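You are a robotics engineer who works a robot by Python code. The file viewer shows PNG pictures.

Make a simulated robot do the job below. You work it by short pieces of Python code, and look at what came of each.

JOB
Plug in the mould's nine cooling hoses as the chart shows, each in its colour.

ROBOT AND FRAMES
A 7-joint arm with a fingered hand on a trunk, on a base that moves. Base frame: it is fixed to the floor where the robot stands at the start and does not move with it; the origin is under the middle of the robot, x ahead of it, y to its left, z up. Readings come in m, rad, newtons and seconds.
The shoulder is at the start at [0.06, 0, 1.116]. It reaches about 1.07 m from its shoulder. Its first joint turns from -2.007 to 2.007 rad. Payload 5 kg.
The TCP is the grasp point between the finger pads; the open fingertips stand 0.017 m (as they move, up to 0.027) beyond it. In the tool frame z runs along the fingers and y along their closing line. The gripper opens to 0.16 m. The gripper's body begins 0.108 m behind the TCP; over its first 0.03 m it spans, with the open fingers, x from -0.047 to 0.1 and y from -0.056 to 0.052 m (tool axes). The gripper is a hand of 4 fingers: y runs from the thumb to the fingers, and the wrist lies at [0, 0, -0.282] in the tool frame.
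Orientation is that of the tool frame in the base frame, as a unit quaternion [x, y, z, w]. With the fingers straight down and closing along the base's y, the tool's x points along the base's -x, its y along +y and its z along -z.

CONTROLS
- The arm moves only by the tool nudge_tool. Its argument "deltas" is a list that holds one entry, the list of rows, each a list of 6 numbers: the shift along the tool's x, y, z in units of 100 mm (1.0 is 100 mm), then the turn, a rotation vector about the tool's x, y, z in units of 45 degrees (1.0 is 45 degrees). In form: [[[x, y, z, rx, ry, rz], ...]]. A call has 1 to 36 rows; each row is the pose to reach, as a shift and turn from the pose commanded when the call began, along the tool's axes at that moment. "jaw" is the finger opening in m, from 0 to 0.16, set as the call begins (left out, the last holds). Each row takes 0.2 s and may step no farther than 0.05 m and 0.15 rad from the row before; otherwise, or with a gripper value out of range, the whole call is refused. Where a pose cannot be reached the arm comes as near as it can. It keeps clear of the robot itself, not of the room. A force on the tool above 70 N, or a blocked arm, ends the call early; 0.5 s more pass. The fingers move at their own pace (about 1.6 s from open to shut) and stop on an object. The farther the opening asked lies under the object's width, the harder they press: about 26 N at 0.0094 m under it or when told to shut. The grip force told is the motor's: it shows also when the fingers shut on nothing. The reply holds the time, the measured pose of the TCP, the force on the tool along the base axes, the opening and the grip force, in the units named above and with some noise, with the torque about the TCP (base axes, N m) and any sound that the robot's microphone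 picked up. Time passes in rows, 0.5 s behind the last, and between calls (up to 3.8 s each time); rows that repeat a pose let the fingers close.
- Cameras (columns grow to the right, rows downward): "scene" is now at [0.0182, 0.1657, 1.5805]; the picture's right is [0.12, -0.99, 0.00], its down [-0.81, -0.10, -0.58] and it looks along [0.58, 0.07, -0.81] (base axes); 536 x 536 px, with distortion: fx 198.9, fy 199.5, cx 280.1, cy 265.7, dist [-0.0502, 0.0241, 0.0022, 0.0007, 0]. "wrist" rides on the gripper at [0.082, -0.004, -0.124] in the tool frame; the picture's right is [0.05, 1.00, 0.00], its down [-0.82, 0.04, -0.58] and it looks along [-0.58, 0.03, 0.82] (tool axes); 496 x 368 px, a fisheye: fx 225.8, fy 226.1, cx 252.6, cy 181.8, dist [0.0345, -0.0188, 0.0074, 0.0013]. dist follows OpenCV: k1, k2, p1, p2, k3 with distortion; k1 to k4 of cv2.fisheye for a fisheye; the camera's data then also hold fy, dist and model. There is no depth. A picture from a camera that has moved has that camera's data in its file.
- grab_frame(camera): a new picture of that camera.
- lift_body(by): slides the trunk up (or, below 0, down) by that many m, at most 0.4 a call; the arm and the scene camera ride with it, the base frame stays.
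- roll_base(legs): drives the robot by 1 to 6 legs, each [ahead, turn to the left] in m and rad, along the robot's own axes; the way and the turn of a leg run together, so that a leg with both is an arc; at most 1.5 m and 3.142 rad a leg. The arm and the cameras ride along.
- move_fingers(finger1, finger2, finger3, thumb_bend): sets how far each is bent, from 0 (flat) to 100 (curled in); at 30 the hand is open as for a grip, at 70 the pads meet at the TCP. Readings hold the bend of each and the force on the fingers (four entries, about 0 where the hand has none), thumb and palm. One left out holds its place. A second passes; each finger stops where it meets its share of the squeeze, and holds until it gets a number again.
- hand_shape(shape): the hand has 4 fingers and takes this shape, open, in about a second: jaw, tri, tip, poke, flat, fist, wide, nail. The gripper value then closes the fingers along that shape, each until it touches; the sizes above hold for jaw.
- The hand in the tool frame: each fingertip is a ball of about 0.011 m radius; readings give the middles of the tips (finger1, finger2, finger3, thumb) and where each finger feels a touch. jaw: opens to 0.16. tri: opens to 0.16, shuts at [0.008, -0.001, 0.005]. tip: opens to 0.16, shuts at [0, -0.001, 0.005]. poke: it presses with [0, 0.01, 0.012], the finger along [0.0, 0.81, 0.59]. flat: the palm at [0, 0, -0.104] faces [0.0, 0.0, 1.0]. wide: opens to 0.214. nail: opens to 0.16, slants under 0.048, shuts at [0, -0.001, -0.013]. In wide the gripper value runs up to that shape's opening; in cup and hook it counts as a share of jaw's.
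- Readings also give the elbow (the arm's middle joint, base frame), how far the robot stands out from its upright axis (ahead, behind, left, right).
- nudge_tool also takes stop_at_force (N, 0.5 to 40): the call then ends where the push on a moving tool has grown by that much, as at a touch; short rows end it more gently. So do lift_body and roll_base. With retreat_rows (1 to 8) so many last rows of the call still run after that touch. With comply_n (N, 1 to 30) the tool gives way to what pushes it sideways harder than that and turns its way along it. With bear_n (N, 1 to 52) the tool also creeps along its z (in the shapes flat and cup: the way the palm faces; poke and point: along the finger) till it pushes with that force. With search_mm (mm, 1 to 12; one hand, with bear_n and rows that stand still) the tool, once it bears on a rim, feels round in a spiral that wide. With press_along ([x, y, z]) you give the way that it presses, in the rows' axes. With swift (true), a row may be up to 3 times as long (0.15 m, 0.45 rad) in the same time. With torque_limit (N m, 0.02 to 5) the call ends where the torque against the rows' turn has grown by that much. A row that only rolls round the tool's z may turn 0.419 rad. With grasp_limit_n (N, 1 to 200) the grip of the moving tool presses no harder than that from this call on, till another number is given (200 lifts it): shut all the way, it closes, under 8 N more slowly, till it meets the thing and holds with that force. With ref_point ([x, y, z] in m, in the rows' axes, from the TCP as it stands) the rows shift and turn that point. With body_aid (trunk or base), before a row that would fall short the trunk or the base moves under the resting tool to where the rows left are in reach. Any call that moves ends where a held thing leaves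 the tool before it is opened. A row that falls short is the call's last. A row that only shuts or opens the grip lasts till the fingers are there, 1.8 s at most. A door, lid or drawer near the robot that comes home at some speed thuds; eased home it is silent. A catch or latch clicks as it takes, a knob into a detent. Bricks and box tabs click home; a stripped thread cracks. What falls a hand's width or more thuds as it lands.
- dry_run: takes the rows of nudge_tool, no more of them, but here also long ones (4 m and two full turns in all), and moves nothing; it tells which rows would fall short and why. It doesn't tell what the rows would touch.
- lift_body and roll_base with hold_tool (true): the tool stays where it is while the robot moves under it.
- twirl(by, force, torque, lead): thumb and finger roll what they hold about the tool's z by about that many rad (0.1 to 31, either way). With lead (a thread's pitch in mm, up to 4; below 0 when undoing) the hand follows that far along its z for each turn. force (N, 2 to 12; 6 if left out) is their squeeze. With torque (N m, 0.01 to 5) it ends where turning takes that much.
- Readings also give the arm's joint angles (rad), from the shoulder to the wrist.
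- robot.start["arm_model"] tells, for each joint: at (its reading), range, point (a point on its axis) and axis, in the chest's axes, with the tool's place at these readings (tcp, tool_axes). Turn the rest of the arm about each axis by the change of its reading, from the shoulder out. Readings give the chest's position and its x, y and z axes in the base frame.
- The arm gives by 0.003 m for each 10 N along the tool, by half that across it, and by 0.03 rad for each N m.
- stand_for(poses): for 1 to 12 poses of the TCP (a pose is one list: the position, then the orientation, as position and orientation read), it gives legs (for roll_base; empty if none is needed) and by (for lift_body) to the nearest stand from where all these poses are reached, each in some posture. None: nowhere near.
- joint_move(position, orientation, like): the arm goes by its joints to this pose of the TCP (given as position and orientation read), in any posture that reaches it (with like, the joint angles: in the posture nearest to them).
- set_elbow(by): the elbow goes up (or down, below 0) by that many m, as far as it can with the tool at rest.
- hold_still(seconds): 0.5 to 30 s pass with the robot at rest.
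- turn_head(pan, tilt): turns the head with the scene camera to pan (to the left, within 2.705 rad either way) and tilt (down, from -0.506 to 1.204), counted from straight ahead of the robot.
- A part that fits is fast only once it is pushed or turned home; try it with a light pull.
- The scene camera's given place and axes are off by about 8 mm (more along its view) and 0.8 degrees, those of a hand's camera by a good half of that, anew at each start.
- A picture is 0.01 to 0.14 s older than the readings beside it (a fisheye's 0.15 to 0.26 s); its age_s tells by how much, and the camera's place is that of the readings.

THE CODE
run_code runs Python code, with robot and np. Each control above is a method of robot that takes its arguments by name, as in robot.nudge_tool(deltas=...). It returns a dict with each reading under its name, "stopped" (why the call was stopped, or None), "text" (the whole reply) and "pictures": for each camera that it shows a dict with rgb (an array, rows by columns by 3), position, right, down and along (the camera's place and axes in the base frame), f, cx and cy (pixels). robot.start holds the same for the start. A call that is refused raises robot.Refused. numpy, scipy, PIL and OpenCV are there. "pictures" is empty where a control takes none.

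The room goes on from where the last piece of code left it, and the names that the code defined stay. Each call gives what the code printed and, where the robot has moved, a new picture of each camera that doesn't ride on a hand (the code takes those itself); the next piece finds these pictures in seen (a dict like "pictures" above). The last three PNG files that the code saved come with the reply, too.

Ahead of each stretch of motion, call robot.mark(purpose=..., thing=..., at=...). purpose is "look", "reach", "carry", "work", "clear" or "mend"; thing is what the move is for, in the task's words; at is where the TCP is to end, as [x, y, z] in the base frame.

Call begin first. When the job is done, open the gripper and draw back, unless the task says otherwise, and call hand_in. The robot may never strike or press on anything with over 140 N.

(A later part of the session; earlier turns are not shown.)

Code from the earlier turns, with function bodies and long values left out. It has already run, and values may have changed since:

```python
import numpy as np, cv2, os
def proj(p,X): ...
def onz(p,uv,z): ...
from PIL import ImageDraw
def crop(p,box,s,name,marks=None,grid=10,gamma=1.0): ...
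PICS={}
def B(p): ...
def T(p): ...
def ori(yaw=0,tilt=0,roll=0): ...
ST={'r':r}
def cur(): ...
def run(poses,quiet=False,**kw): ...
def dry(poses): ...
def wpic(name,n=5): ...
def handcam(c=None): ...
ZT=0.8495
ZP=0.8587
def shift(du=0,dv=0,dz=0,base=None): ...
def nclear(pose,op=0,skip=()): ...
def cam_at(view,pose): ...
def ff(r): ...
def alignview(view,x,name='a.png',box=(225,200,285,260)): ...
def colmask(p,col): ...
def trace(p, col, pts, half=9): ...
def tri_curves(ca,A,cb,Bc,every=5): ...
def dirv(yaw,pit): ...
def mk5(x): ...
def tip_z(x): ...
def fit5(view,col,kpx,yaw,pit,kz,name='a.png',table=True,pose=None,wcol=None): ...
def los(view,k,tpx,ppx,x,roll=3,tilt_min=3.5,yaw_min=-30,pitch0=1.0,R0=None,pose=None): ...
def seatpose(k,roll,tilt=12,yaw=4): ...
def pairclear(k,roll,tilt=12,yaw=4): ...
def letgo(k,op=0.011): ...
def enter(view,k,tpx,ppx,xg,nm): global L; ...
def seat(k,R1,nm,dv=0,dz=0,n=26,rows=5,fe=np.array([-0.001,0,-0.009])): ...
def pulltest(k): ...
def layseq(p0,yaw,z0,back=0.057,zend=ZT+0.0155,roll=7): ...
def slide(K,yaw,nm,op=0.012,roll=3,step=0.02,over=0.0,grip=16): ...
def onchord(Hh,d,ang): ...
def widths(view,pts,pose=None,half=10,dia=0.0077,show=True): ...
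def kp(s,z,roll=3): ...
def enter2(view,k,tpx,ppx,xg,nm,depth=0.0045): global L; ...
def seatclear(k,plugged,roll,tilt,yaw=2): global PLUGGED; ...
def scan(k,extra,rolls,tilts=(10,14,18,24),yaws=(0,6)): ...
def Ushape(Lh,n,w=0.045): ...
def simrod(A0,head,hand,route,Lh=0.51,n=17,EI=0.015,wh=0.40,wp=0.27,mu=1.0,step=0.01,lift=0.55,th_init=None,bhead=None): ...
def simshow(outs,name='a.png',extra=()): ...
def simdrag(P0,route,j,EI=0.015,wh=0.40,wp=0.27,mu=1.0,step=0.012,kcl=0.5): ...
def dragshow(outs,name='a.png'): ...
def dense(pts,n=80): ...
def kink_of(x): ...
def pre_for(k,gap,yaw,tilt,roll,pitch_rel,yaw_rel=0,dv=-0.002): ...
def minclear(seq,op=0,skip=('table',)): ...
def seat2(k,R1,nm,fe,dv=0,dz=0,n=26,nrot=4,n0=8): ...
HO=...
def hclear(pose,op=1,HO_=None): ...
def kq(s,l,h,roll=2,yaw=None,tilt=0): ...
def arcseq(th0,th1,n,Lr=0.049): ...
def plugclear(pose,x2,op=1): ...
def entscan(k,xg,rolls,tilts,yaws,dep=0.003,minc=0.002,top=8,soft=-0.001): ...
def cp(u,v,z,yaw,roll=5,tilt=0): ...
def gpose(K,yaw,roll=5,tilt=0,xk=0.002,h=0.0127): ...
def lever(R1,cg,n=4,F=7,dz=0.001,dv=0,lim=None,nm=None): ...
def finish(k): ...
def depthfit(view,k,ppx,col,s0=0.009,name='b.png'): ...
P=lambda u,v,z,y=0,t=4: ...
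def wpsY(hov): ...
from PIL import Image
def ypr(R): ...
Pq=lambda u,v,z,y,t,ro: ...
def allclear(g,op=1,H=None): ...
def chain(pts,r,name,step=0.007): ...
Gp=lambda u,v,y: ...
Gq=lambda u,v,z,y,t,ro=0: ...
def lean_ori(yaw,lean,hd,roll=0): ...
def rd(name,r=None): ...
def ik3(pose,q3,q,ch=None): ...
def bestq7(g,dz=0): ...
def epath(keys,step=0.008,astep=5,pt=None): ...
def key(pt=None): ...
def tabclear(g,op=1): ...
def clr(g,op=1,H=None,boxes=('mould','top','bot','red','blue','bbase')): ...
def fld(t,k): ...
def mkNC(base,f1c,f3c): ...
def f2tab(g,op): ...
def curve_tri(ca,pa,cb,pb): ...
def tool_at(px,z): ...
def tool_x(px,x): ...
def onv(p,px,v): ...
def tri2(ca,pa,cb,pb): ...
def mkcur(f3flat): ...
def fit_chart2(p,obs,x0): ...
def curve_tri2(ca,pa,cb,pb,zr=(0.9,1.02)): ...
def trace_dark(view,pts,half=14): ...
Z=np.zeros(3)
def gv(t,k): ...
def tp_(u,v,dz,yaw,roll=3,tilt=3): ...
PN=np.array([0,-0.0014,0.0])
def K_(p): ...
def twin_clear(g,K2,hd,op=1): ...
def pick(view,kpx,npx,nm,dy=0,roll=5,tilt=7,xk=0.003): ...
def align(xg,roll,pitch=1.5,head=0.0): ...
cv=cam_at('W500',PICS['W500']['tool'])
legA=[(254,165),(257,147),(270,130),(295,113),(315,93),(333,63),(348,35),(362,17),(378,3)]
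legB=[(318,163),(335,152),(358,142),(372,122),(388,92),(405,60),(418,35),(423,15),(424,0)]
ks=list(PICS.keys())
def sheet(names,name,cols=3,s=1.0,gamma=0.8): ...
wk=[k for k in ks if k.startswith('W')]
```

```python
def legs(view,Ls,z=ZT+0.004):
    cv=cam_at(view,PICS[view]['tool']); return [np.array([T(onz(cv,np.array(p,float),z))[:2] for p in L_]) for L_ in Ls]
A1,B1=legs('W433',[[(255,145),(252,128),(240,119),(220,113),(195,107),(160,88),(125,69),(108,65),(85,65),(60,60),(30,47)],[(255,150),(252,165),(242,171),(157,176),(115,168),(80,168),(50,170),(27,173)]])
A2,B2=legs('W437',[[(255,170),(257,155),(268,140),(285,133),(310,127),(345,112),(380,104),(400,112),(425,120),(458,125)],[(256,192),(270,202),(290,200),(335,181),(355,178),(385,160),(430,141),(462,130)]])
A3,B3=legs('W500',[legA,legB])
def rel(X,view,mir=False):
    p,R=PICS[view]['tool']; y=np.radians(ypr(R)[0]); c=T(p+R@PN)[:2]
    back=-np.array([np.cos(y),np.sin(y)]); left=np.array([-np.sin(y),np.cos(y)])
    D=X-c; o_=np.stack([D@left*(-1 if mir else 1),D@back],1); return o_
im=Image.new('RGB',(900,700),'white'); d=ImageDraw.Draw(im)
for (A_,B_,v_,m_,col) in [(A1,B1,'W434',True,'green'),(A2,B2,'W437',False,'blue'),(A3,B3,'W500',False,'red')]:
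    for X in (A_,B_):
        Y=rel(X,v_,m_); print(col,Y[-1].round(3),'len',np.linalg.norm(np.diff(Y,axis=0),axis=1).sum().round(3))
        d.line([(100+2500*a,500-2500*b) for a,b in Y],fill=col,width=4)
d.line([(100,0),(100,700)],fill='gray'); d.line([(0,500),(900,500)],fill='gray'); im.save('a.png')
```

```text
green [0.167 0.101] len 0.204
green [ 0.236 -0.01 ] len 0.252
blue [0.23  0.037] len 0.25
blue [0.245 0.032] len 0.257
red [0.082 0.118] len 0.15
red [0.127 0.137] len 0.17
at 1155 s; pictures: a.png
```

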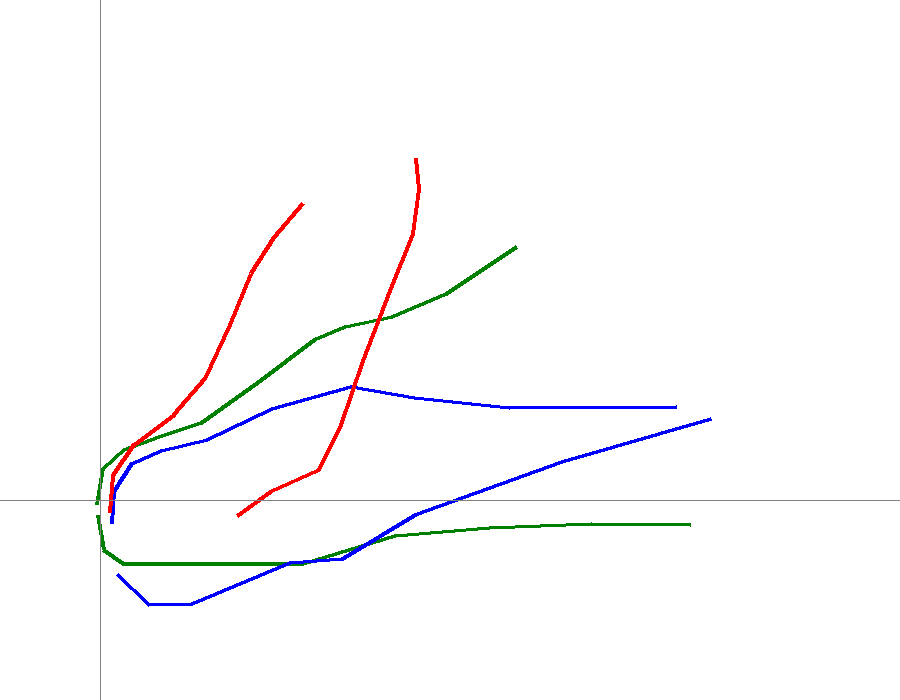

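```python
k0=key(PN)
up=[k0,[0.355,0.475,0.93,-92,0,10],[0.41,0.535,1.04,-98,0,12]]
s1=epath(up,step=0.018,astep=4,pt=PN)
print(len(s1),dry(s1)['text'][:300])
robot.mark(purpose='mend',thing='last blue hose, lifted back over the table edge',at=[float(x) for x in s1[-1][0]])
r=run(s1,jaw=0,grasp_limit_n=18); ff(r)
W=wpic('W501',2); crop(W,(0,0,496,368),2,'b.png',grid=20,gamma=0.8)
```

```text
13 every row is in reach
fingertips at the last pose, as now bent (base frame): [[0.254, 0.706, 1.056], [0.177, 0.654, 1.053], [0.269, 0.648, 1.056], [0.155, 0.648, 1.05]]
t 1158.1 uvz [0.4122 0.5347 1.0399] F(uvz) [ 0.   0.  -0.7] Tq [-0.01  0.04 -0.01] gap 0.0001 grip 17.8 stop None
   q [-1.155, 0.763, 0.52, 1.391, -0.988, 1.279, 1.223] elbow [0.255 0.191 1.467] chest z 1.2089
   >> joints allow a turn about the tool's z of: [1.92, -4.189]
   >> stops so far: 1, the hardest at 97 N
   [ 0.   0.  -0.7] ['finger forces: [0.1, 0.1, 0.1, 0.1, 0.1, 0.1]'] [] []
at 1159 s; pictures: scene, b.png
```

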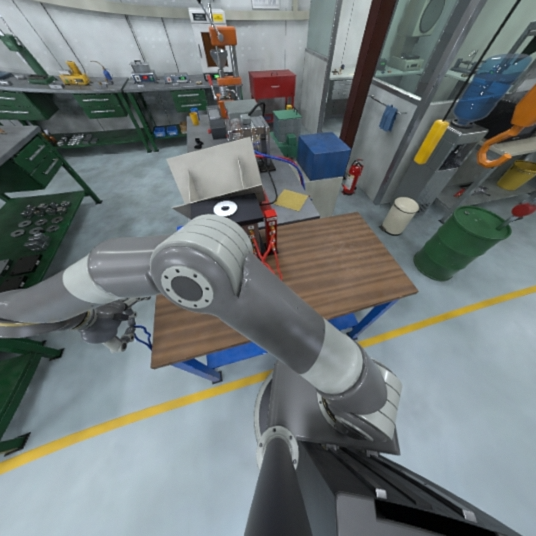

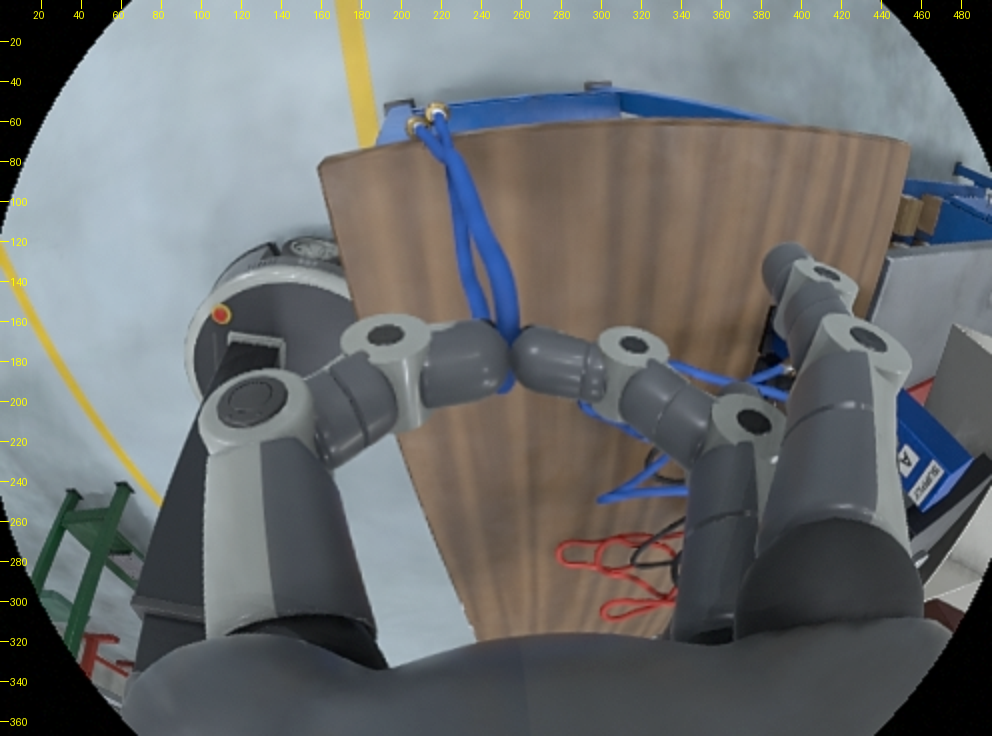

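```python
k0=key(PN)
up=[k0,[0.415,0.562,1.10,-100,0,13],[0.42,0.565,1.165,-102,0,14],[0.50,0.52,1.18,-104,0,16],[0.60,0.47,1.17,-106,0,20],[0.695,0.448,1.152,-107,0,24]]
s1=epath(up,step=0.016,astep=4,pt=PN)
d_=dry(s1)['text']; print(len(s1),d_[:300])
if d_.startswith('every'):
    robot.mark(purpose='mend',thing='last blue hose, carried over the table',at=[float(x) for x in s1[-1][0]])
    r=run(s1,jaw=0,grasp_limit_n=18); ff(r)
    W=wpic('W502',1); crop(W,(0,0,496,368),2,'b.png',grid=20,gamma=0.8)
```

```text
29 every row is in reach
fingertips at the last pose, as now bent (base frame): [[0.552, 0.723, 1.187], [0.471, 0.685, 1.166], [0.558, 0.664, 1.187], [0.449, 0.682, 1.158]]
t 1164.8 uvz [0.6979 0.4454 1.1507] F(uvz) [-1.2  0.4 -1.3] Tq [0.02 0.01 0.01] gap 0.0001 grip 18.2 stop None
   q [-1.052, 0.969, 0.304, 0.689, -1.115, 1.602, 0.723] elbow [0.32  0.192 1.395] chest z 1.2088
   >> joints allow a turn about the tool's z of: [2.269, -3.665]
   >> stops so far: 1, the hardest at 97 N
   [-1.2357  0.4159 -1.3   ] ['finger forces: [0.0, 0.0, 0.0, 0.1, 0.0, 0.1]'] [] []
at 1165 s; pictures: scene, b.png
```

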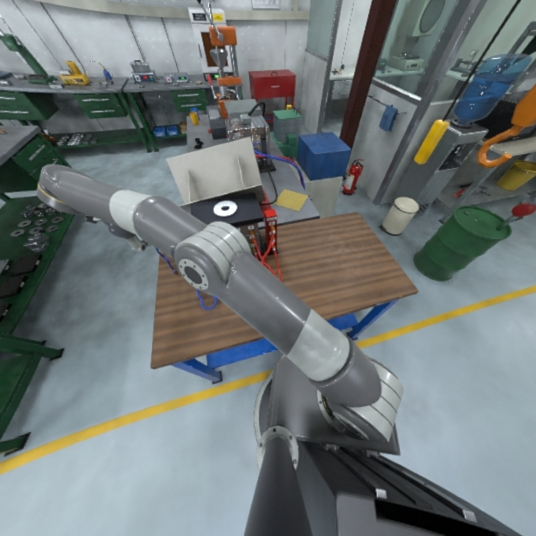

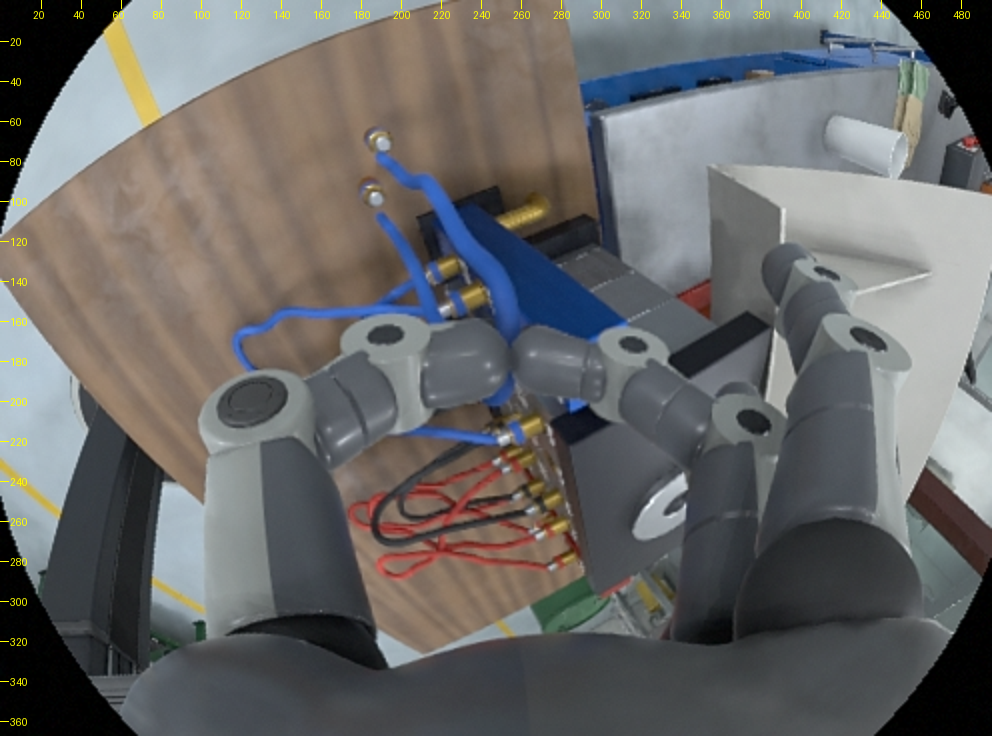

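```python
k0=key(PN)
dn=[k0,[0.68,0.448,1.131,-107,0,23],[0.62,0.449,1.119,-107,0,18],[0.54,0.451,1.094,-107,0,14],[0.465,0.454,1.057,-107,0,12],[0.42,0.456,1.015,-107,0,11]]
s2=epath(dn,step=0.016,astep=4,pt=PN)
d_=dry(s2)['text']; print(len(s2),d_[:100]); print(min(min(v[0] for v in nclear(g,0).values()) for g in s2))
if d_.startswith('every'):
    robot.mark(purpose='mend',thing='last blue hose, laid out with plugs apart',at=[float(x) for x in B([0.34,0.46,ZT+0.018])])
    r=run(s2,jaw=0,grasp_limit_n=18); ff(r)
    W=wpic('W503',1); crop(W,(0,0,496,368),2,'b.png',grid=20,gamma=0.8)
```

```text
22 every row is in reach
fingertips at the last pose, as now bent (base frame): [[0.301, 0.623, 1.029],
0.0511
t 1174.3 uvz [0.4227 0.4556 1.0149] F(uvz) [-0.3 -0.6 -0.3] Tq [-0.01  0.   -0.01] gap 0.0001 grip 18.1 stop None
   q [-1.03, 0.665, 0.517, 1.634, -0.929, 1.126, 1.412] elbow [0.26  0.148 1.493] chest z 1.2089
   >> joints allow a turn about the tool's z of: [2.094, -4.538]
   >> stops so far: 1, the hardest at 97 N
   [-0.2735 -0.6444 -0.3   ] ['finger forces: [0.0, 0.0, 0.1, 0.1, 0.1, 0.0]'] [] []
at 1175 s; pictures: scene, b.png
```

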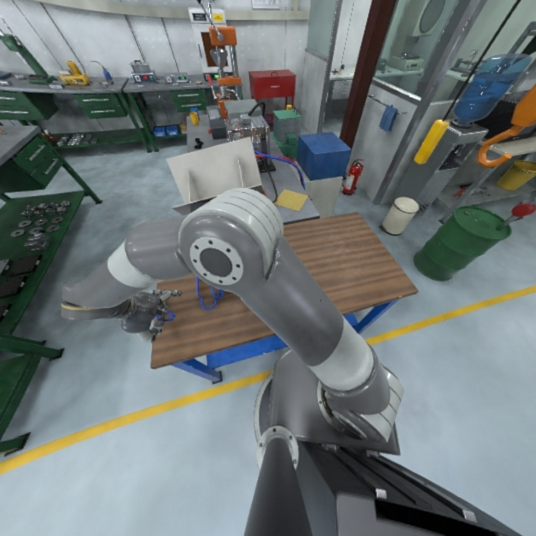

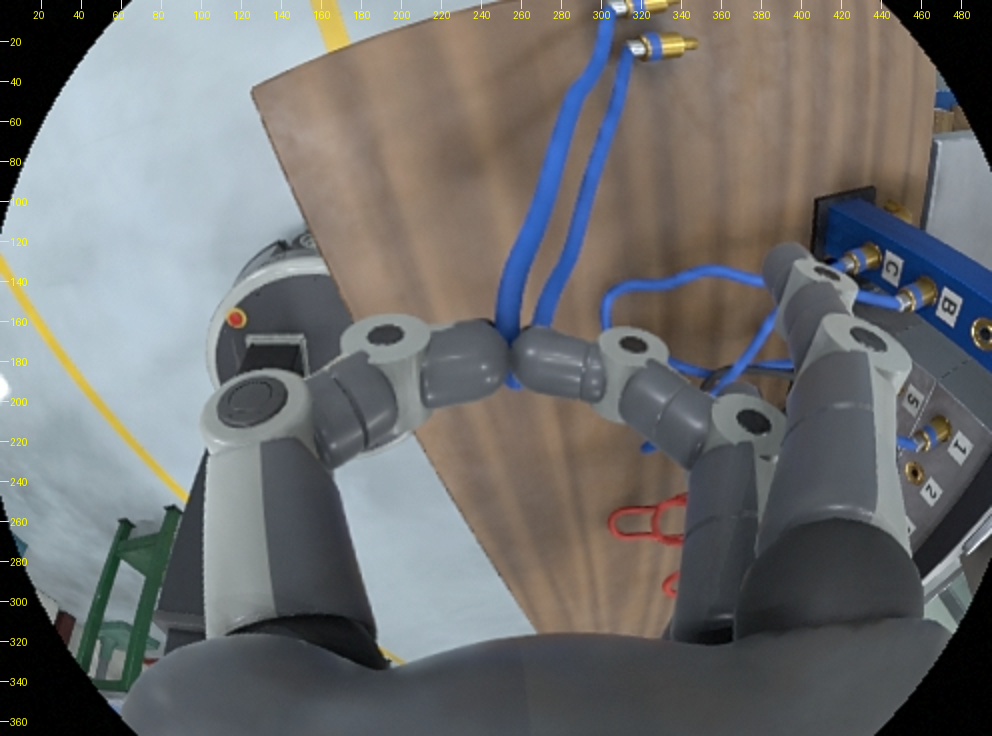

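```python
W=wpic('W504',2); crop(W,(260,0,400,70),7,'a.png',grid=10,gamma=0.8)
cv=cam_at('W503',PICS['W503']['tool'])
for p in [(305,4),(335,1),(313,24),(348,22)]: print(T(onz(cv,np.array(p,float),ZP)).round(3))
for p in [(180,22),(230,5),(301,150),(310,143),(350,135),(380,140)]: print(T(onz(cv,np.array(p,float),ZT)).round(3))
```

```text
[0.546 0.556 0.859]
[0.588 0.556 0.859]
[0.551 0.529 0.859]
[0.603 0.526 0.859]
[0.398 0.572 0.85 ]
[0.459 0.573 0.85 ]
[0.507 0.35  0.85 ]
[0.523 0.358 0.85 ]
[0.596 0.349 0.85 ]
[0.662 0.32  0.85 ]
at 1175 s; pictures: a.png
```

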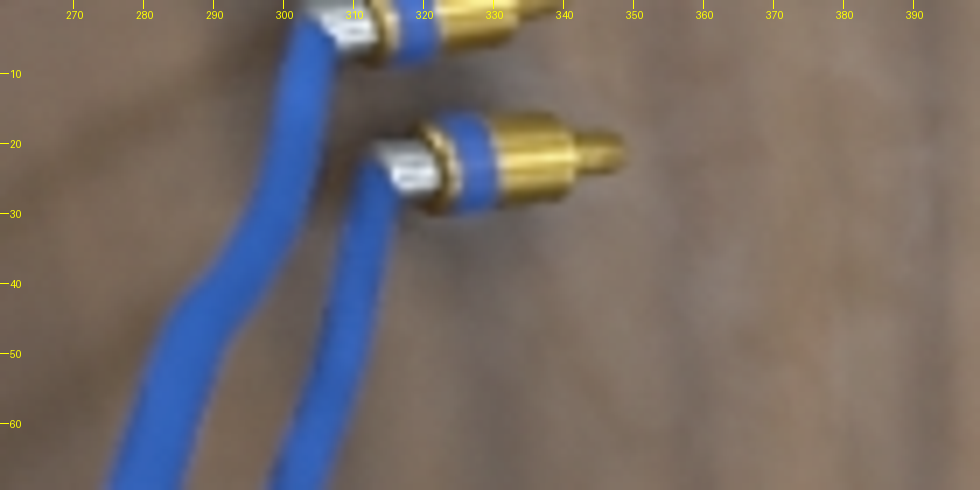

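```python
k0=key(PN)
dn=[k0,[0.392,0.43,0.995,-108,0,11],[0.36,0.414,0.96,-108,0,10],[0.336,0.407,0.91,-108,0,10],[0.327,0.405,ZT+0.018,-108,0,10]]
s2=epath(dn,step=0.012,astep=4,pt=PN)
d_=dry(s2)['text']; print(len(s2),d_[:100]); print(nclear(s2[-1],0))
if d_.startswith('every'):
    robot.mark(purpose='mend',thing='last blue hose, laid out with plugs apart',at=[float(x) for x in s2[-1][0]])
    r=run(s2,jaw=0,grasp_limit_n=18); ff(r)
    W=wpic('W505',2); crop(W,(0,0,496,368),2,'b.png',grid=20,gamma=0.8)
```

```text
18 every row is in reach
fingertips at the last pose, as now bent (base frame): [[0.237, 0.538, 0.88], 
{'table': (0.0188, 'th0'), 'hoseC': (0.1689, 'f10'), 'hoseB': (0.1868, 'f10'), 'hose9': (0.1974, 'f30')}
t 1178.5 uvz [0.3297 0.4041 0.8675] F(uvz) [-0.9  0.1 -0.9] Tq [-0.01  0.01 -0.02] gap 0.0001 grip 18.0 stop None
   q [-1.15, 0.761, 0.414, 1.953, -1.033, 0.71, 1.925] elbow [0.254 0.19  1.464] chest z 1.2095
   >> joints allow a turn about the tool's z of: [1.92, -5.061]
   >> stops so far: 1, the hardest at 97 N
   [-0.9457  0.0755 -0.9   ] ['finger forces: [0.1, 0.0, 0.0, 0.1, 0.0, 0.0]'] [] []
at 1179 s; pictures: scene, b.png
```

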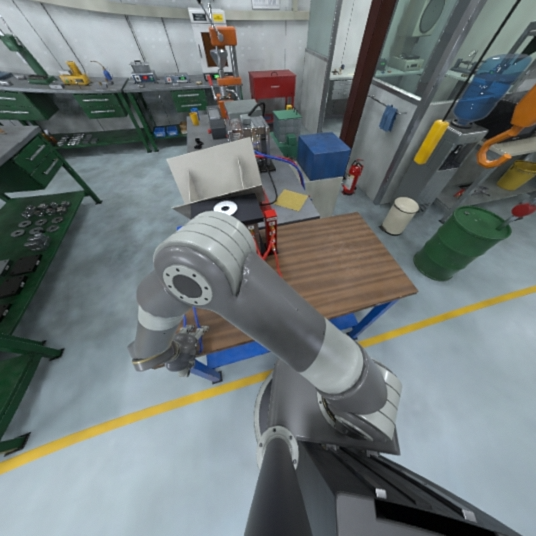

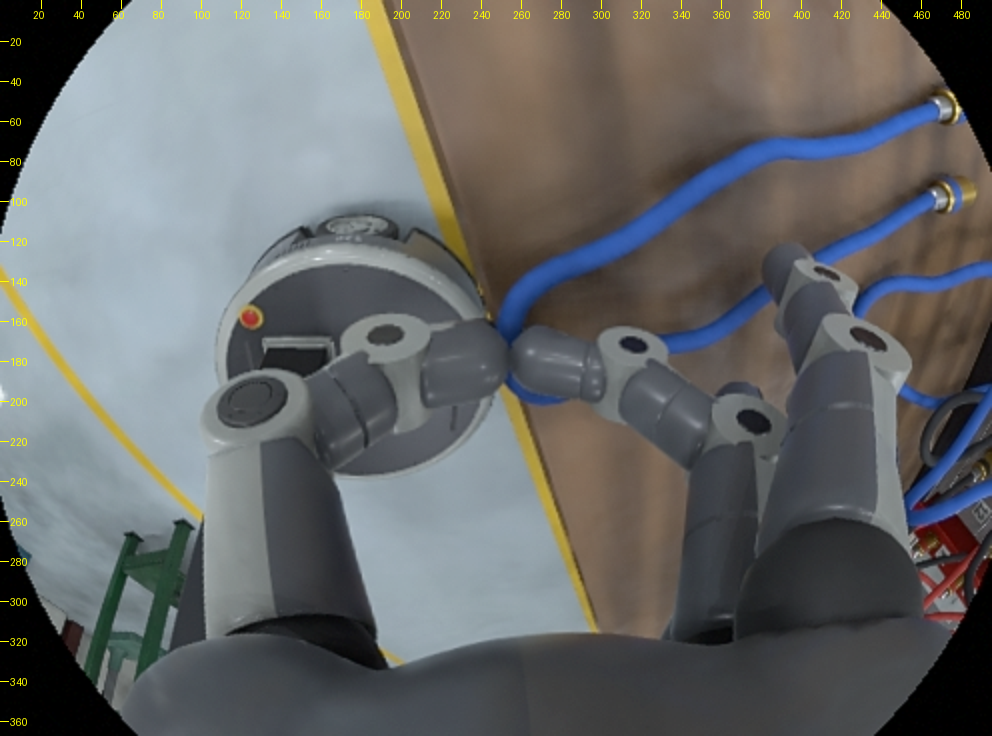

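```python
cv=cam_at('W505',PICS['W505']['tool'])
crop(PICS['W505'],(420,30,496,120),10,'a.png',grid=10,gamma=0.8)
for p in [(466,53),(466,97),(487,94)]: print(T(onz(cv,np.array(p,float),ZP)).round(3))
for p in [(430,153),(440,142),(470,141),(494,133)]: print(T(onz(cv,np.array(p,float),ZT+0.004)).round(3))
print(HO.keys(), HO.get('B'), HO.get('9'))
```

```text
[0.545 0.451 0.859]
[0.554 0.405 0.859]
[0.604 0.402 0.859]
[0.511 0.348 0.854]
[0.525 0.357 0.854]
[0.596 0.339 0.854]
[0.67  0.333 0.854]
dict_keys(['F', 'E', '12', '105', '7', '118', '4', '6', '9', '1']) None [[0.696, 0.262, 0.914], [0.655, 0.26, 0.903], [0.622, 0.254, 0.894], [0.59, 0.243, 0.882], [0.55, 0.24, 0.86]]
at 1179 s; pictures: a.png
```

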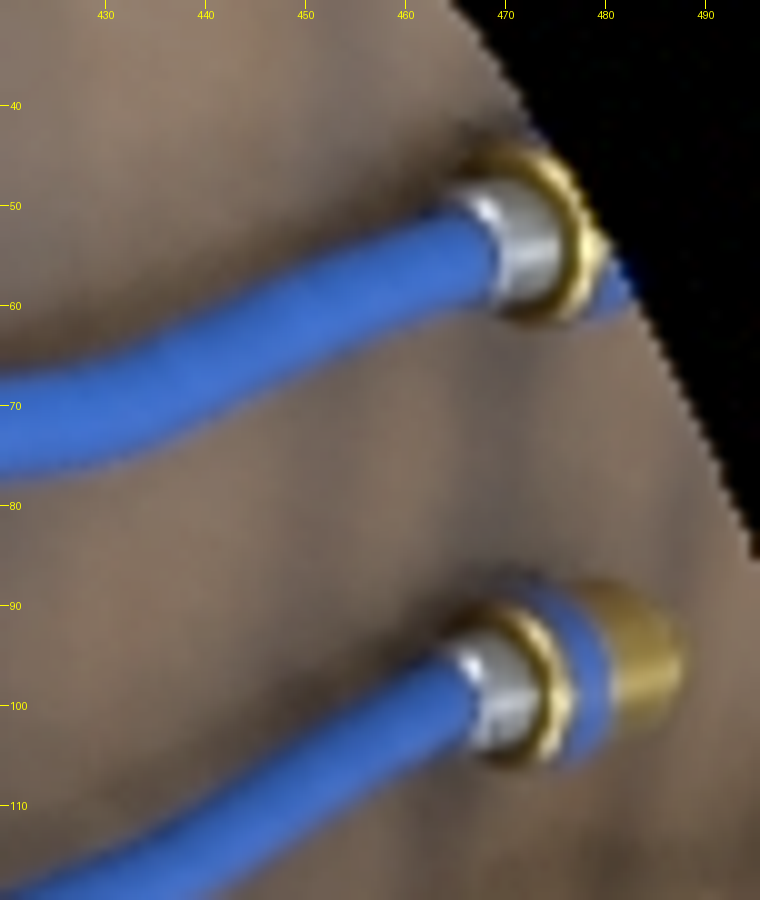

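```python
k0=key(PN)
dn=[k0,[0.33,0.425,ZT+0.015,-107,0,10],[0.333,0.44,ZT+0.009,-107,0,9]]
s2=epath(dn,step=0.009,astep=4,pt=PN); print(len(s2),nclear(s2[-1],0))
robot.mark(purpose='mend',thing='last blue hose, laid out with plugs apart',at=[float(x) for x in s2[-1][0]])
r=run(s2,jaw=0,grasp_limit_n=18); ff(r)
W=wpic('W506',2); crop(W,(0,0,496,368),2,'b.png',grid=20,gamma=0.8)
```

```text
6 {'table': (0.0091, 'th0'), 'hoseC': (0.1767, 'f10'), 'hoseB': (0.197, 'f10'), 'hose9': (0.2089, 'f30')}
t 1180.5 uvz [0.3353 0.4394 0.8595] F(uvz) [-0.4 -0.8  0.2] Tq [ 0.02  0.03 -0.01] gap 0.0001 grip 18.1 stop None
   q [-1.173, 0.833, 0.422, 1.836, -1.021, 0.763, 1.852] elbow [0.266 0.206 1.445] chest z 1.2095
   >> joints allow a turn about the tool's z of: [1.92, -4.887]
   >> stops so far: 1, the hardest at 97 N
   [-0.4437 -0.7894  0.2   ] ['finger forces: [0.0, 0.0, 0.0, 0.0, 0.0, 0.1]'] [] []
at 1181 s; pictures: scene, b.png
```

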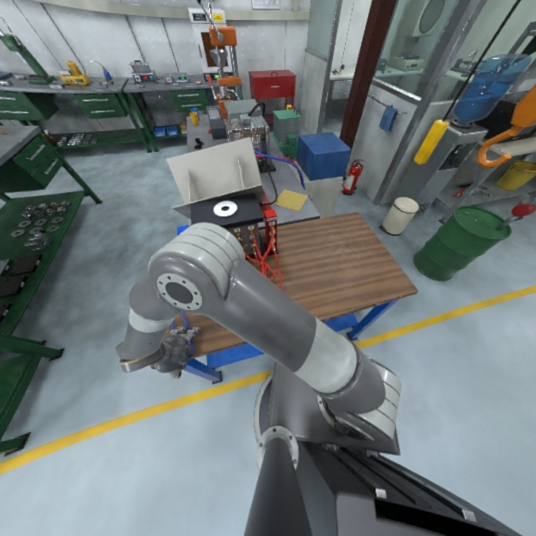

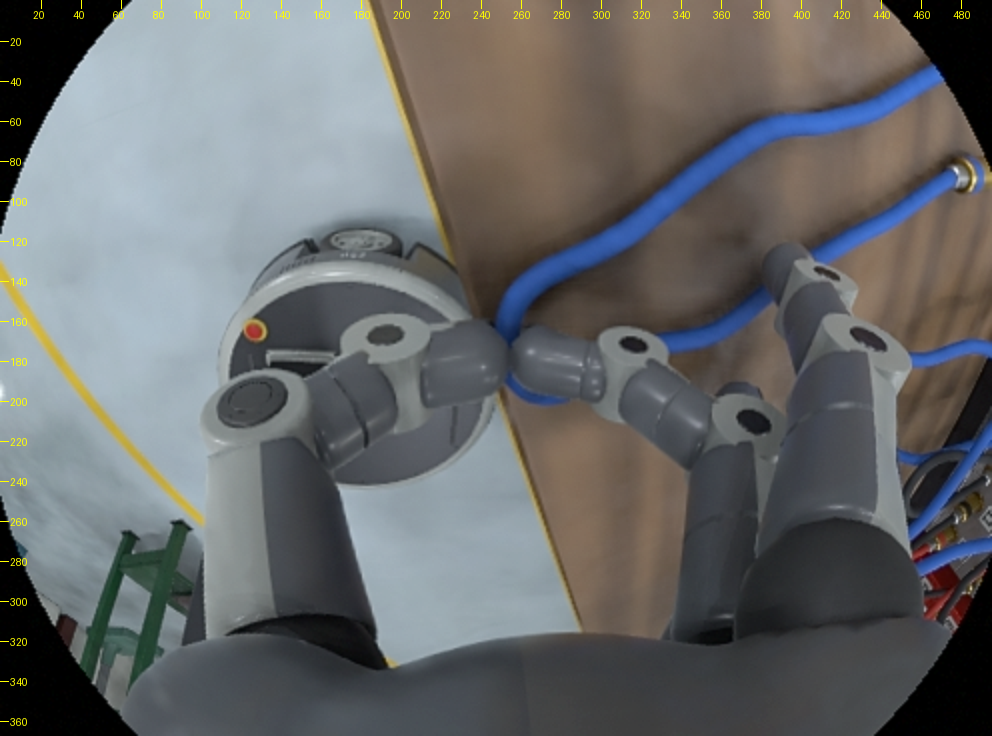

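```python
cv=cam_at('W506',PICS['W506']['tool'])
KB=T(onz(cv,np.array((476,87.),float),ZP))[:2]; print(KB,T(onz(cv,np.array((468,36.),float),ZP-0.003)).round(3))
robot.mark(purpose='clear',thing='last blue hose',at=[float(x) for x in shift(0,0,0.03)[0]])
g0=ST['cmd']
r=run([g0,shift(0,0,0.002),shift(0,0,0.008)],jaw=0.017,grasp_limit_n=18); ff(r)
gb=gpose(np.r_[KB,ZP],3,roll=7,tilt=7,xk=0.0025,h=0.0128); hov=shift(0,0,0.04,base=gb)
k0=key(Z); kh=[*T(hov[0]),*ypr(hov[1])]
keys=[k0,[0.34,0.44,0.90,-104,0,9],[0.40,0.445,0.935,-75,2,8],[0.49,0.45,0.93,-25,5,7],kh]
s1=epath(keys,step=0.02,astep=7,pt=Z)
d_=dry(s1)['text']; print(len(s1),d_[:100]); print(min((min(v[0] for v in nclear(g,1).values()),i) for i,g in enumerate(s1[3:])), nclear(gb,1))
```

```text
[0.5597 0.4603] [0.541 0.508 0.856]
t 1182.7 uvz [0.3346 0.4389 0.8669] F(uvz) [-0.3 -0.1  0. ] Tq [0.02 0.01 0.  ] gap 0.0173 grip 0.1 stop None
   q [-1.166, 0.815, 0.429, 1.843, -1.012, 0.773, 1.84] elbow [0.266 0.2   1.447] chest z 1.2095
   >> joints allow a turn about the tool's z of: [1.92, -4.887]
   >> stops so far: 1, the hardest at 97 N
   [-0.2622 -0.106   0.    ] ['finger forces: [0.0, 0.1, 0.0, 0.0, 0.1, 0.1]'] [] []
19 every row is in reach
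fingertips at the last pose, as now bent (base frame): [[0.256, 0.742, 0.916],
(0.0385, 15) {'table': (-0.0015, 'th1'), 'hoseB': (0.0396, 'body0'), 'hoseC': (0.0454, 'th2'), 'plugB': (0.1083, 'body0')}
at 1183 s; pictures: scene
```

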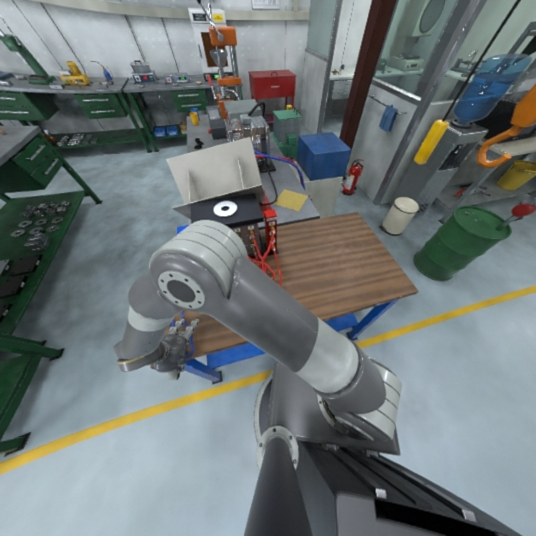

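```python
robot.mark(purpose='reach',thing='first plug of the last blue hose',at=[float(x) for x in gb[0]])
r=run(s1); ff(r)
W=wpic('W507',3); crop(W,(0,0,496,368),2,'b.png',grid=20,gamma=0.8); crop(W,(190,60,360,220),6,'a.png',grid=10,gamma=0.7)
```

```text
t 1186.9 uvz [0.5637 0.4622 0.889 ] F(uvz) [ 0.5 -0.4 -1.2] Tq [-0.01  0.02  0.02] gap 0.0173 grip 0.1 stop None
   q [-0.707, 1.105, 0.756, 1.36, -1.162, 0.983, -0.599] elbow [0.387 0.109 1.356] chest z 1.2095
   >> joints allow a turn about the tool's z of: [4.887, -2.443]
   >> stops so far: 1, the hardest at 97 N
   [ 0.4742 -0.4185 -1.2   ] ['finger forces: [0.0, 0.0, 0.1, 0.0, 0.1, 0.0]'] [] []
at 1187 s; pictures: scene, b.png, a.png
```

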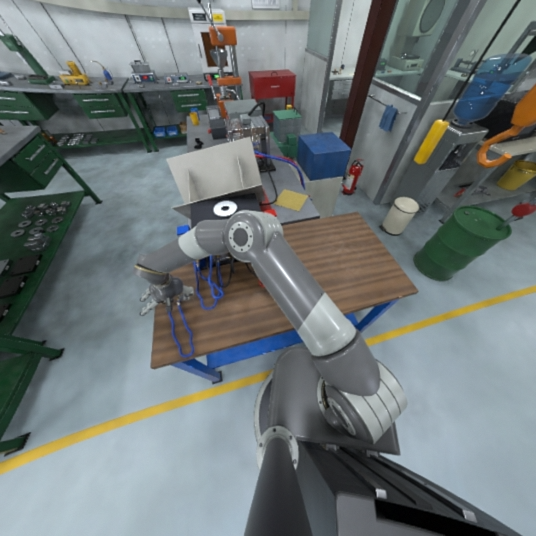

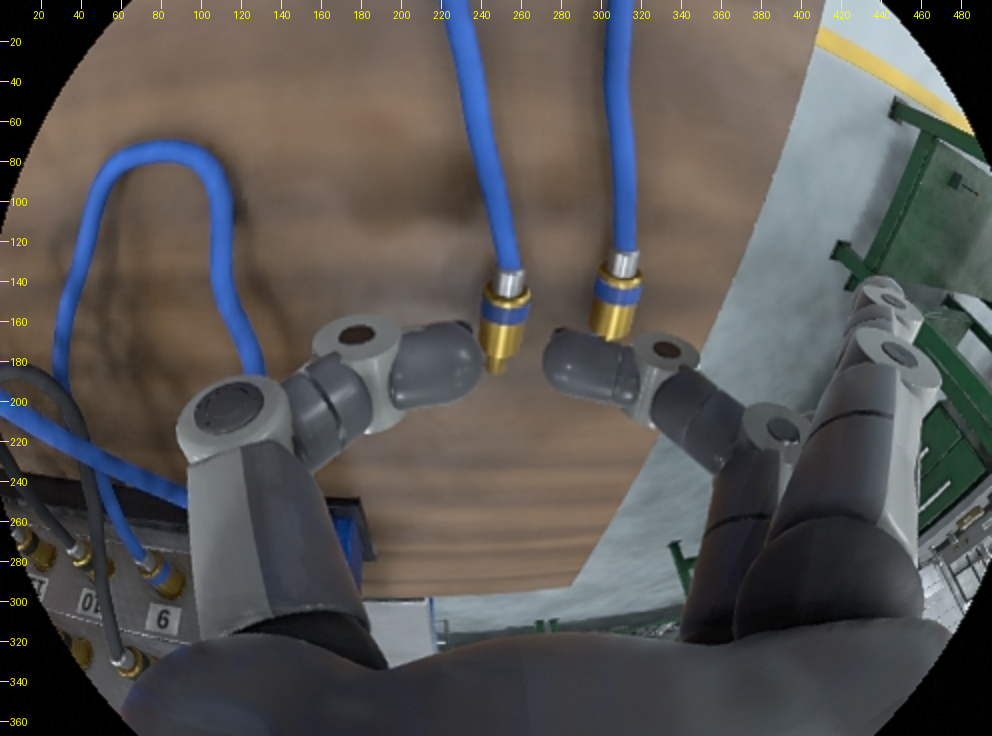

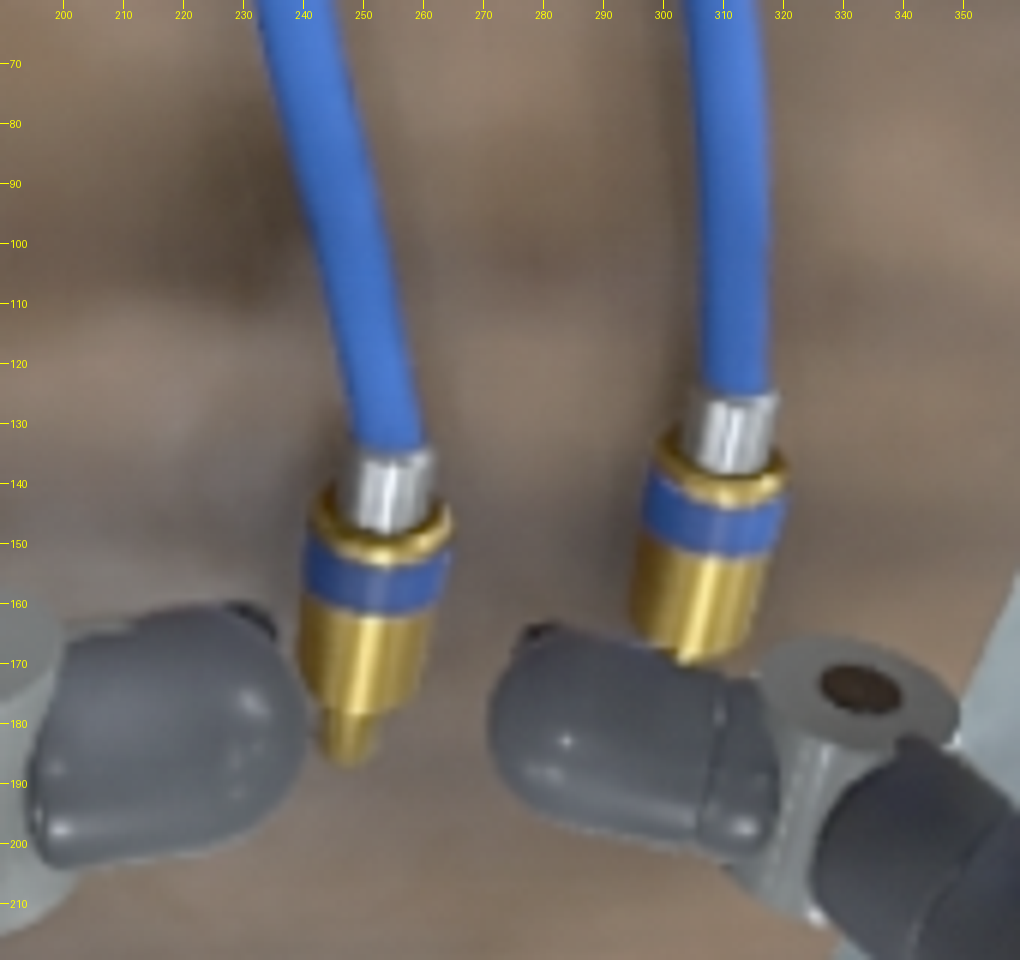

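```python
cv=cam_at('W507',PICS['W507']['tool'])
Ka=T(onz(cv,np.array((254.7,133.)),ZP))[:2]; Na=T(onz(cv,np.array((247,185.)),ZP))[:2]; hd=np.degrees(np.arctan2(*(Na-Ka)[::-1])); print(Ka,hd,np.linalg.norm(Na-Ka))
K2=T(onz(cv,np.array((312.3,124.)),ZP))[:2]; N2=T(onz(cv,np.array((304,165.)),ZP))[:2]; hd2=np.degrees(np.arctan2(*(N2-K2)[::-1])); print(K2,hd2)
for dy in (0,5,9):
    for roll in (5,8,11):
        g=gpose(np.r_[Ka,ZP],hd+dy,roll=roll,tilt=7,xk=0.003,h=0.0128); print(dy,roll,twin_clear(g,K2,hd2,1))
for roll in (-10,-5,0,5):
    for yaw,tilt in ((-5,13),(0,10)):
        g=pre_for('A',-0.015,yaw,tilt,roll,6,0); print(roll,yaw,tilt,nclear(g,0),nclear(shift(-0.003,0,0,base=g),1))
```

```text
[0.553  0.4653] -1.6682835916275363 0.052079548333543405
[0.5432 0.5084] 3.999952000454334
0 5 {'fer': (-0.0058, 'f20'), 'body': (-0.0081, 'f21'), 'hose': (0.0019, 'f20'), 'table': (-0.0, 'th0')}
0 8 {'fer': (-0.0037, 'f20'), 'body': (-0.006, 'f21'), 'hose': (0.0033, 'f20'), 'table': (-0.0024, 'th1')}
0 11 {'fer': (-0.0016, 'f20'), 'body': (-0.0039, 'f20'), 'hose': (0.0048, 'f20'), 'table': (-0.0048, 'th1')}
5 5 {'fer': (-0.0064, 'f20'), 'body': (-0.0059, 'f20'), 'hose': (-0.0008, 'f21'), 'table': (-0.0, 'th0')}
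5 8 {'fer': (-0.0042, 'f20'), 'body': (-0.0043, 'f20'), 'hose': (0.0009, 'f20'), 'table': (-0.0024, 'th1')}
5 11 {'fer': (-0.0021, 'f20'), 'body': (-0.0025, 'f20'), 'hose': (0.0026, 'f20'), 'table': (-0.0048, 'th1')}
9 5 {'fer': (-0.0064, 'f20'), 'body': (-0.0039, 'f20'), 'hose': (-0.0027, 'f21'), 'table': (-0.0, 'th0')}
9 8 {'fer': (-0.0043, 'f20'), 'body': (-0.0025, 'f20'), 'hose': (-0.0007, 'f20'), 'table': (-0.0024, 'th1')}
9 11 {'fer': (-0.0021, 'f20'), 'body': (-0.0009, 'f20'), 'hose': (0.0013, 'f20'), 'table': (-0.0048, 'th1')}
-10 -5 13 {'blue': (0.0255, 'f20'), 'top': (0.0263, 'th2'), 'mould': (0.0389, 'th2'), 'plugB': (0.0394, 'f20')} {'blue': (0.0282, 'f20'), 'top': (0.0297, 'th2'), 'hose1': (0.0356, 'th1'), 'plug1': (0.0359, 'th1')}
-10 0 10 {'top': (0.0197, 'th2'), 'blue': (0.0268, 'th0'), 'mould': (0.0314, 'th2'), 'plug1': (0.0386, 'th1')} {'top': (0.0227, 'th2'), 'blue': (0.0298, 'th0'), 'plug1': (0.0318, 'th1'), 'hose1': (0.0324, 'th1')}
-5 -5 13 {'blue': (0.0255, 'f20'), 'top': (0.0274, 'th2'), 'mould': (0.0382, 'th2'), 'hose1': (0.039, 'th1')} {'blue': (0.0282, 'f20'), 'top': (0.0307, 'th2'), 'hose1': (0.0324, 'th1'), 'plug1': (0.0333, 'th1')}
-5 0 10 {'top': (0.0202, 'th2'), 'blue': (0.0268, 'th0'), 'mould': (0.0307, 'th2'), 'plug1': (0.0354, 'th1')} {'top': (0.0231, 'th2'), 'plug1': (0.0289, 'th1'), 'hose1': (0.0292, 'th1'), 'blue': (0.0298, 'th0')}
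0 -5 13 {'blue': (0.0255, 'f20'), 'top': (0.0281, 'body0'), 'hose1': (0.033, 'th2'), 'plug1': (0.0347, 'th2')} {'blue': (0.0281, 'f20'), 'hose1': (0.0284, 'th1'), 'top': (0.0299, 'body0'), 'plug1': (0.0302, 'th1')}
0 0 10 {'top': (0.0211, 'th2'), 'blue': (0.0268, 'th0'), 'mould': (0.0303, 'th2'), 'plug1': (0.0312, 'th1')} {'top': (0.0241, 'th2'), 'plug1': (0.0254, 'th1'), 'hose1': (0.0254, 'th1'), 'blue': (0.0298, 'th0')}
5 -5 13 {'blue': (0.0255, 'f20'), 'top': (0.0258, 'body0'), 'hose1': (0.0272, 'th2'), 'plug1': (0.0294, 'th2')} {'hose1': (0.0225, 'th2'), 'plug1': (0.0267, 'th2'), 'top': (0.0277, 'body0'), 'blue': (0.0281, 'f20')}
5 0 10 {'top': (0.022, 'th2'), 'blue': (0.025, 'f32'), 'plug1': (0.0253, 'th2'), 'hose1': (0.0253, 'th2')} {'hose1': (0.0209, 'th1'), 'plug1': (0.0215, 'th1'), 'top': (0.024, 'body0'), 'blue': (0.0295, 'f32')}
at 1187 s; pictures: none, as the robot has not moved
```

```python
gb=pick('W507',(254.7,133),(247,185),'W508',dy=6,roll=8,xk=0.003)
crop(PICS['W508'],(0,0,496,368),2,'b.png',grid=20,gamma=0.8)
```

```text
[0.553  0.4653] -1.6682835916275363 0.052079548333543405
   (ended 0.0057 m, 0.004 rad off the last row)
t 1189.3 uvz [0.5575 0.4674 0.8543] F(uvz) [-0.6 -0.8  1.6] Tq [ 0.05 -0.    0.  ] gap 0.0173 grip 0.1 stop stopped in row 7: the force on the tool changed by as much as was asked; the commanded pose now lies on the row's line, as far along as the tool got
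   q [-0.721, 1.154, 0.733, 1.365, -1.178, 0.902, -0.562] elbow [0.398 0.114 1.34 ] chest z 1.2094
   >> touch: [-, [0.0003, 0.0407, -0.0074], -, -]
   >> joints allow a turn about the tool's z of: [4.887, -2.443]
   >> stops so far: 1, the hardest at 97 N
   >> stopped in row 7: the force on the tool changed by as much as was asked; the commanded pose now lies on the row's line, as far along as the tool got
   [-0.5748 -0.8424  1.6   ] ['finger forces: [0.0, 1.7, 0.0, 0.0, 0.1, 0.1]'] ['touch: [-, [0.0003, 0.0407, -0.0074], -, -]'] []
at 1189 s; pictures: scene, a.png, b.png
```

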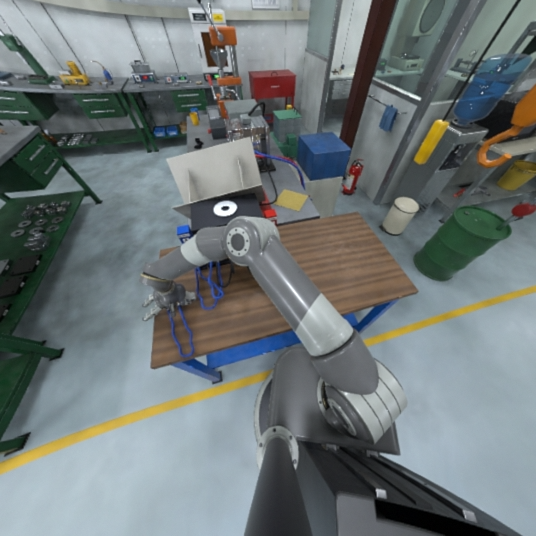

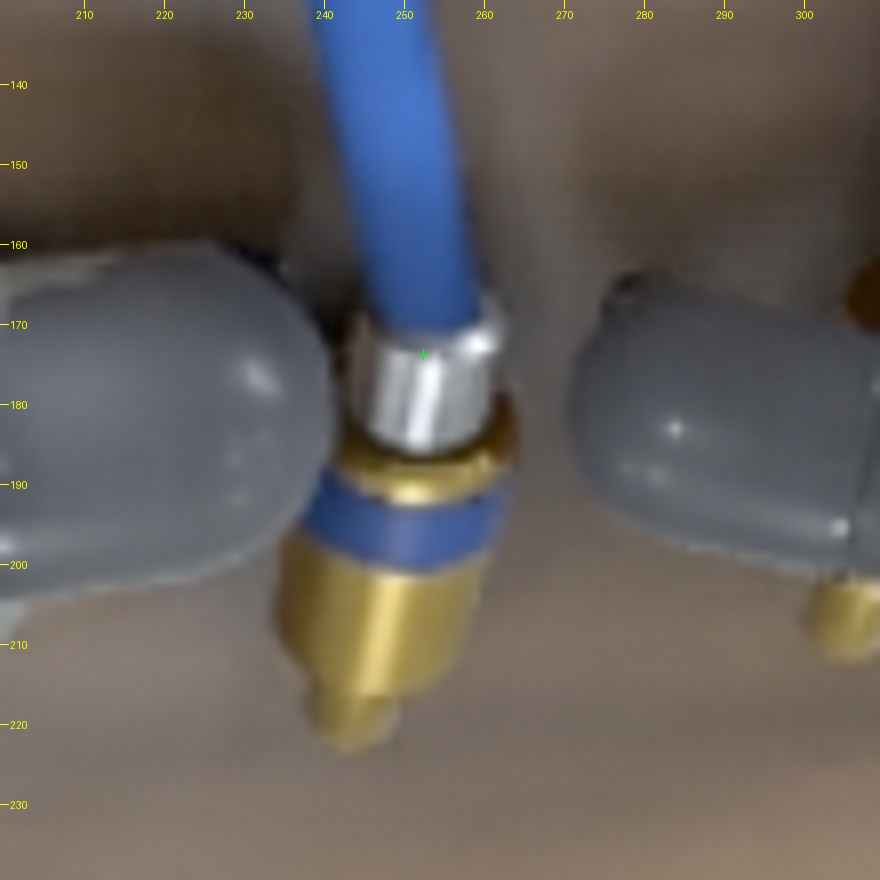

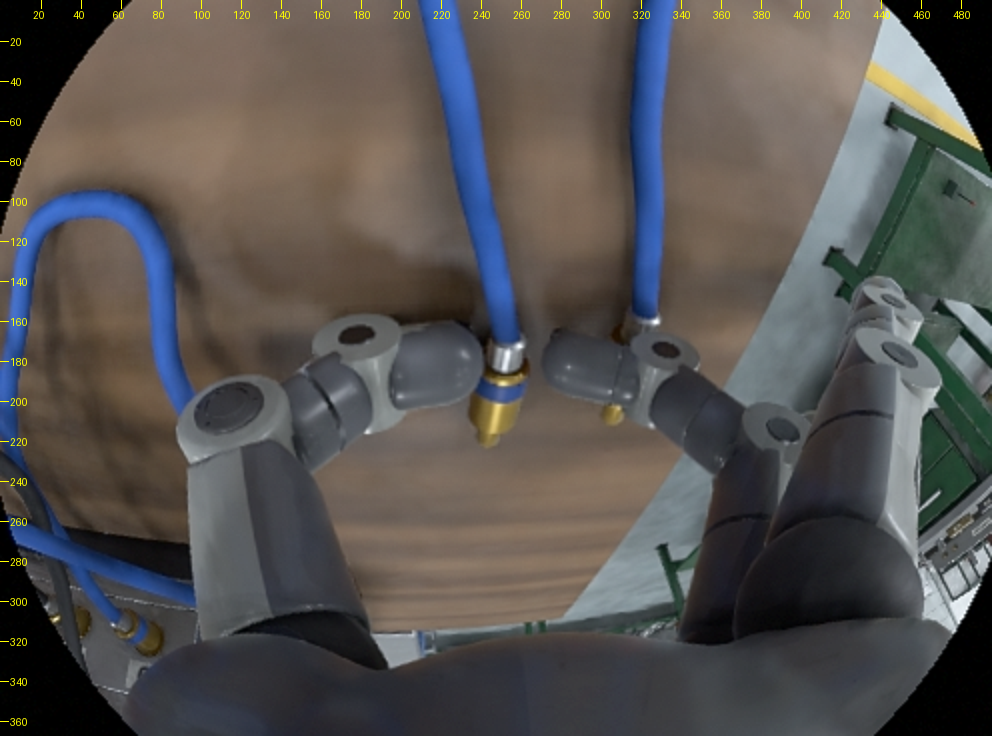

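```python
ST['cmd']=cur(); g0=ST['cmd']
R6=ori(3.5,7,6); p0=T(g0[0])
keys=[[*p0,*ypr(g0[1])],[p0[0],p0[1]-0.004,p0[2]+0.001,4,7,8],[p0[0],p0[1]-0.016,p0[2]+0.0005,3.5,7,7.5],[p0[0],p0[1]-0.0135,ZT-0.0003,3.5,7,6]]
s1=epath(keys,step=0.004,astep=4,pt=Z); print(len(s1),T(gb[0]))
r=run(s1,stop_at_force=5); ff(r)
Wv=wpic('W509',2); crop(Wv,(200,130,310,240),8,'a.png',grid=10,gamma=0.7,marks=proj(handcam(),np.array([[0.0025,-0.0014,-0.008]])))
crop(Wv,(0,0,496,368),2,'b.png',grid=20,gamma=0.8)
```

```text
7 [0.557  0.4682 0.8497]
t 1191.0 uvz [0.5578 0.454  0.85  ] F(uvz) [-0.5 -0.3  2.6] Tq [-0.02  0.01 -0.02] gap 0.0175 grip 0.1 stop None
   q [-0.726, 1.143, 0.712, 1.377, -1.182, 0.92, -0.55] elbow [0.394 0.118 1.341] chest z 1.2095
   >> touch: [-, [-0.0003, 0.0497, -0.0086], -, [0.0051, -0.0233, -0.0016]]
   >> joints allow a turn about the tool's z of: [4.887, -2.443]
   >> stops so far: 1, the hardest at 97 N
   [-0.4715 -0.343   2.6   ] ['finger forces: [0.0, 0.6, 0.1, 0.0, 1.8, 0.0]'] ['touch: [-, [-0.0003, 0.0497, -0.0086], -, [0.0051, -0.0233, -0.0016]]'] []
at 1191 s; pictures: scene, a.png, b.png
```

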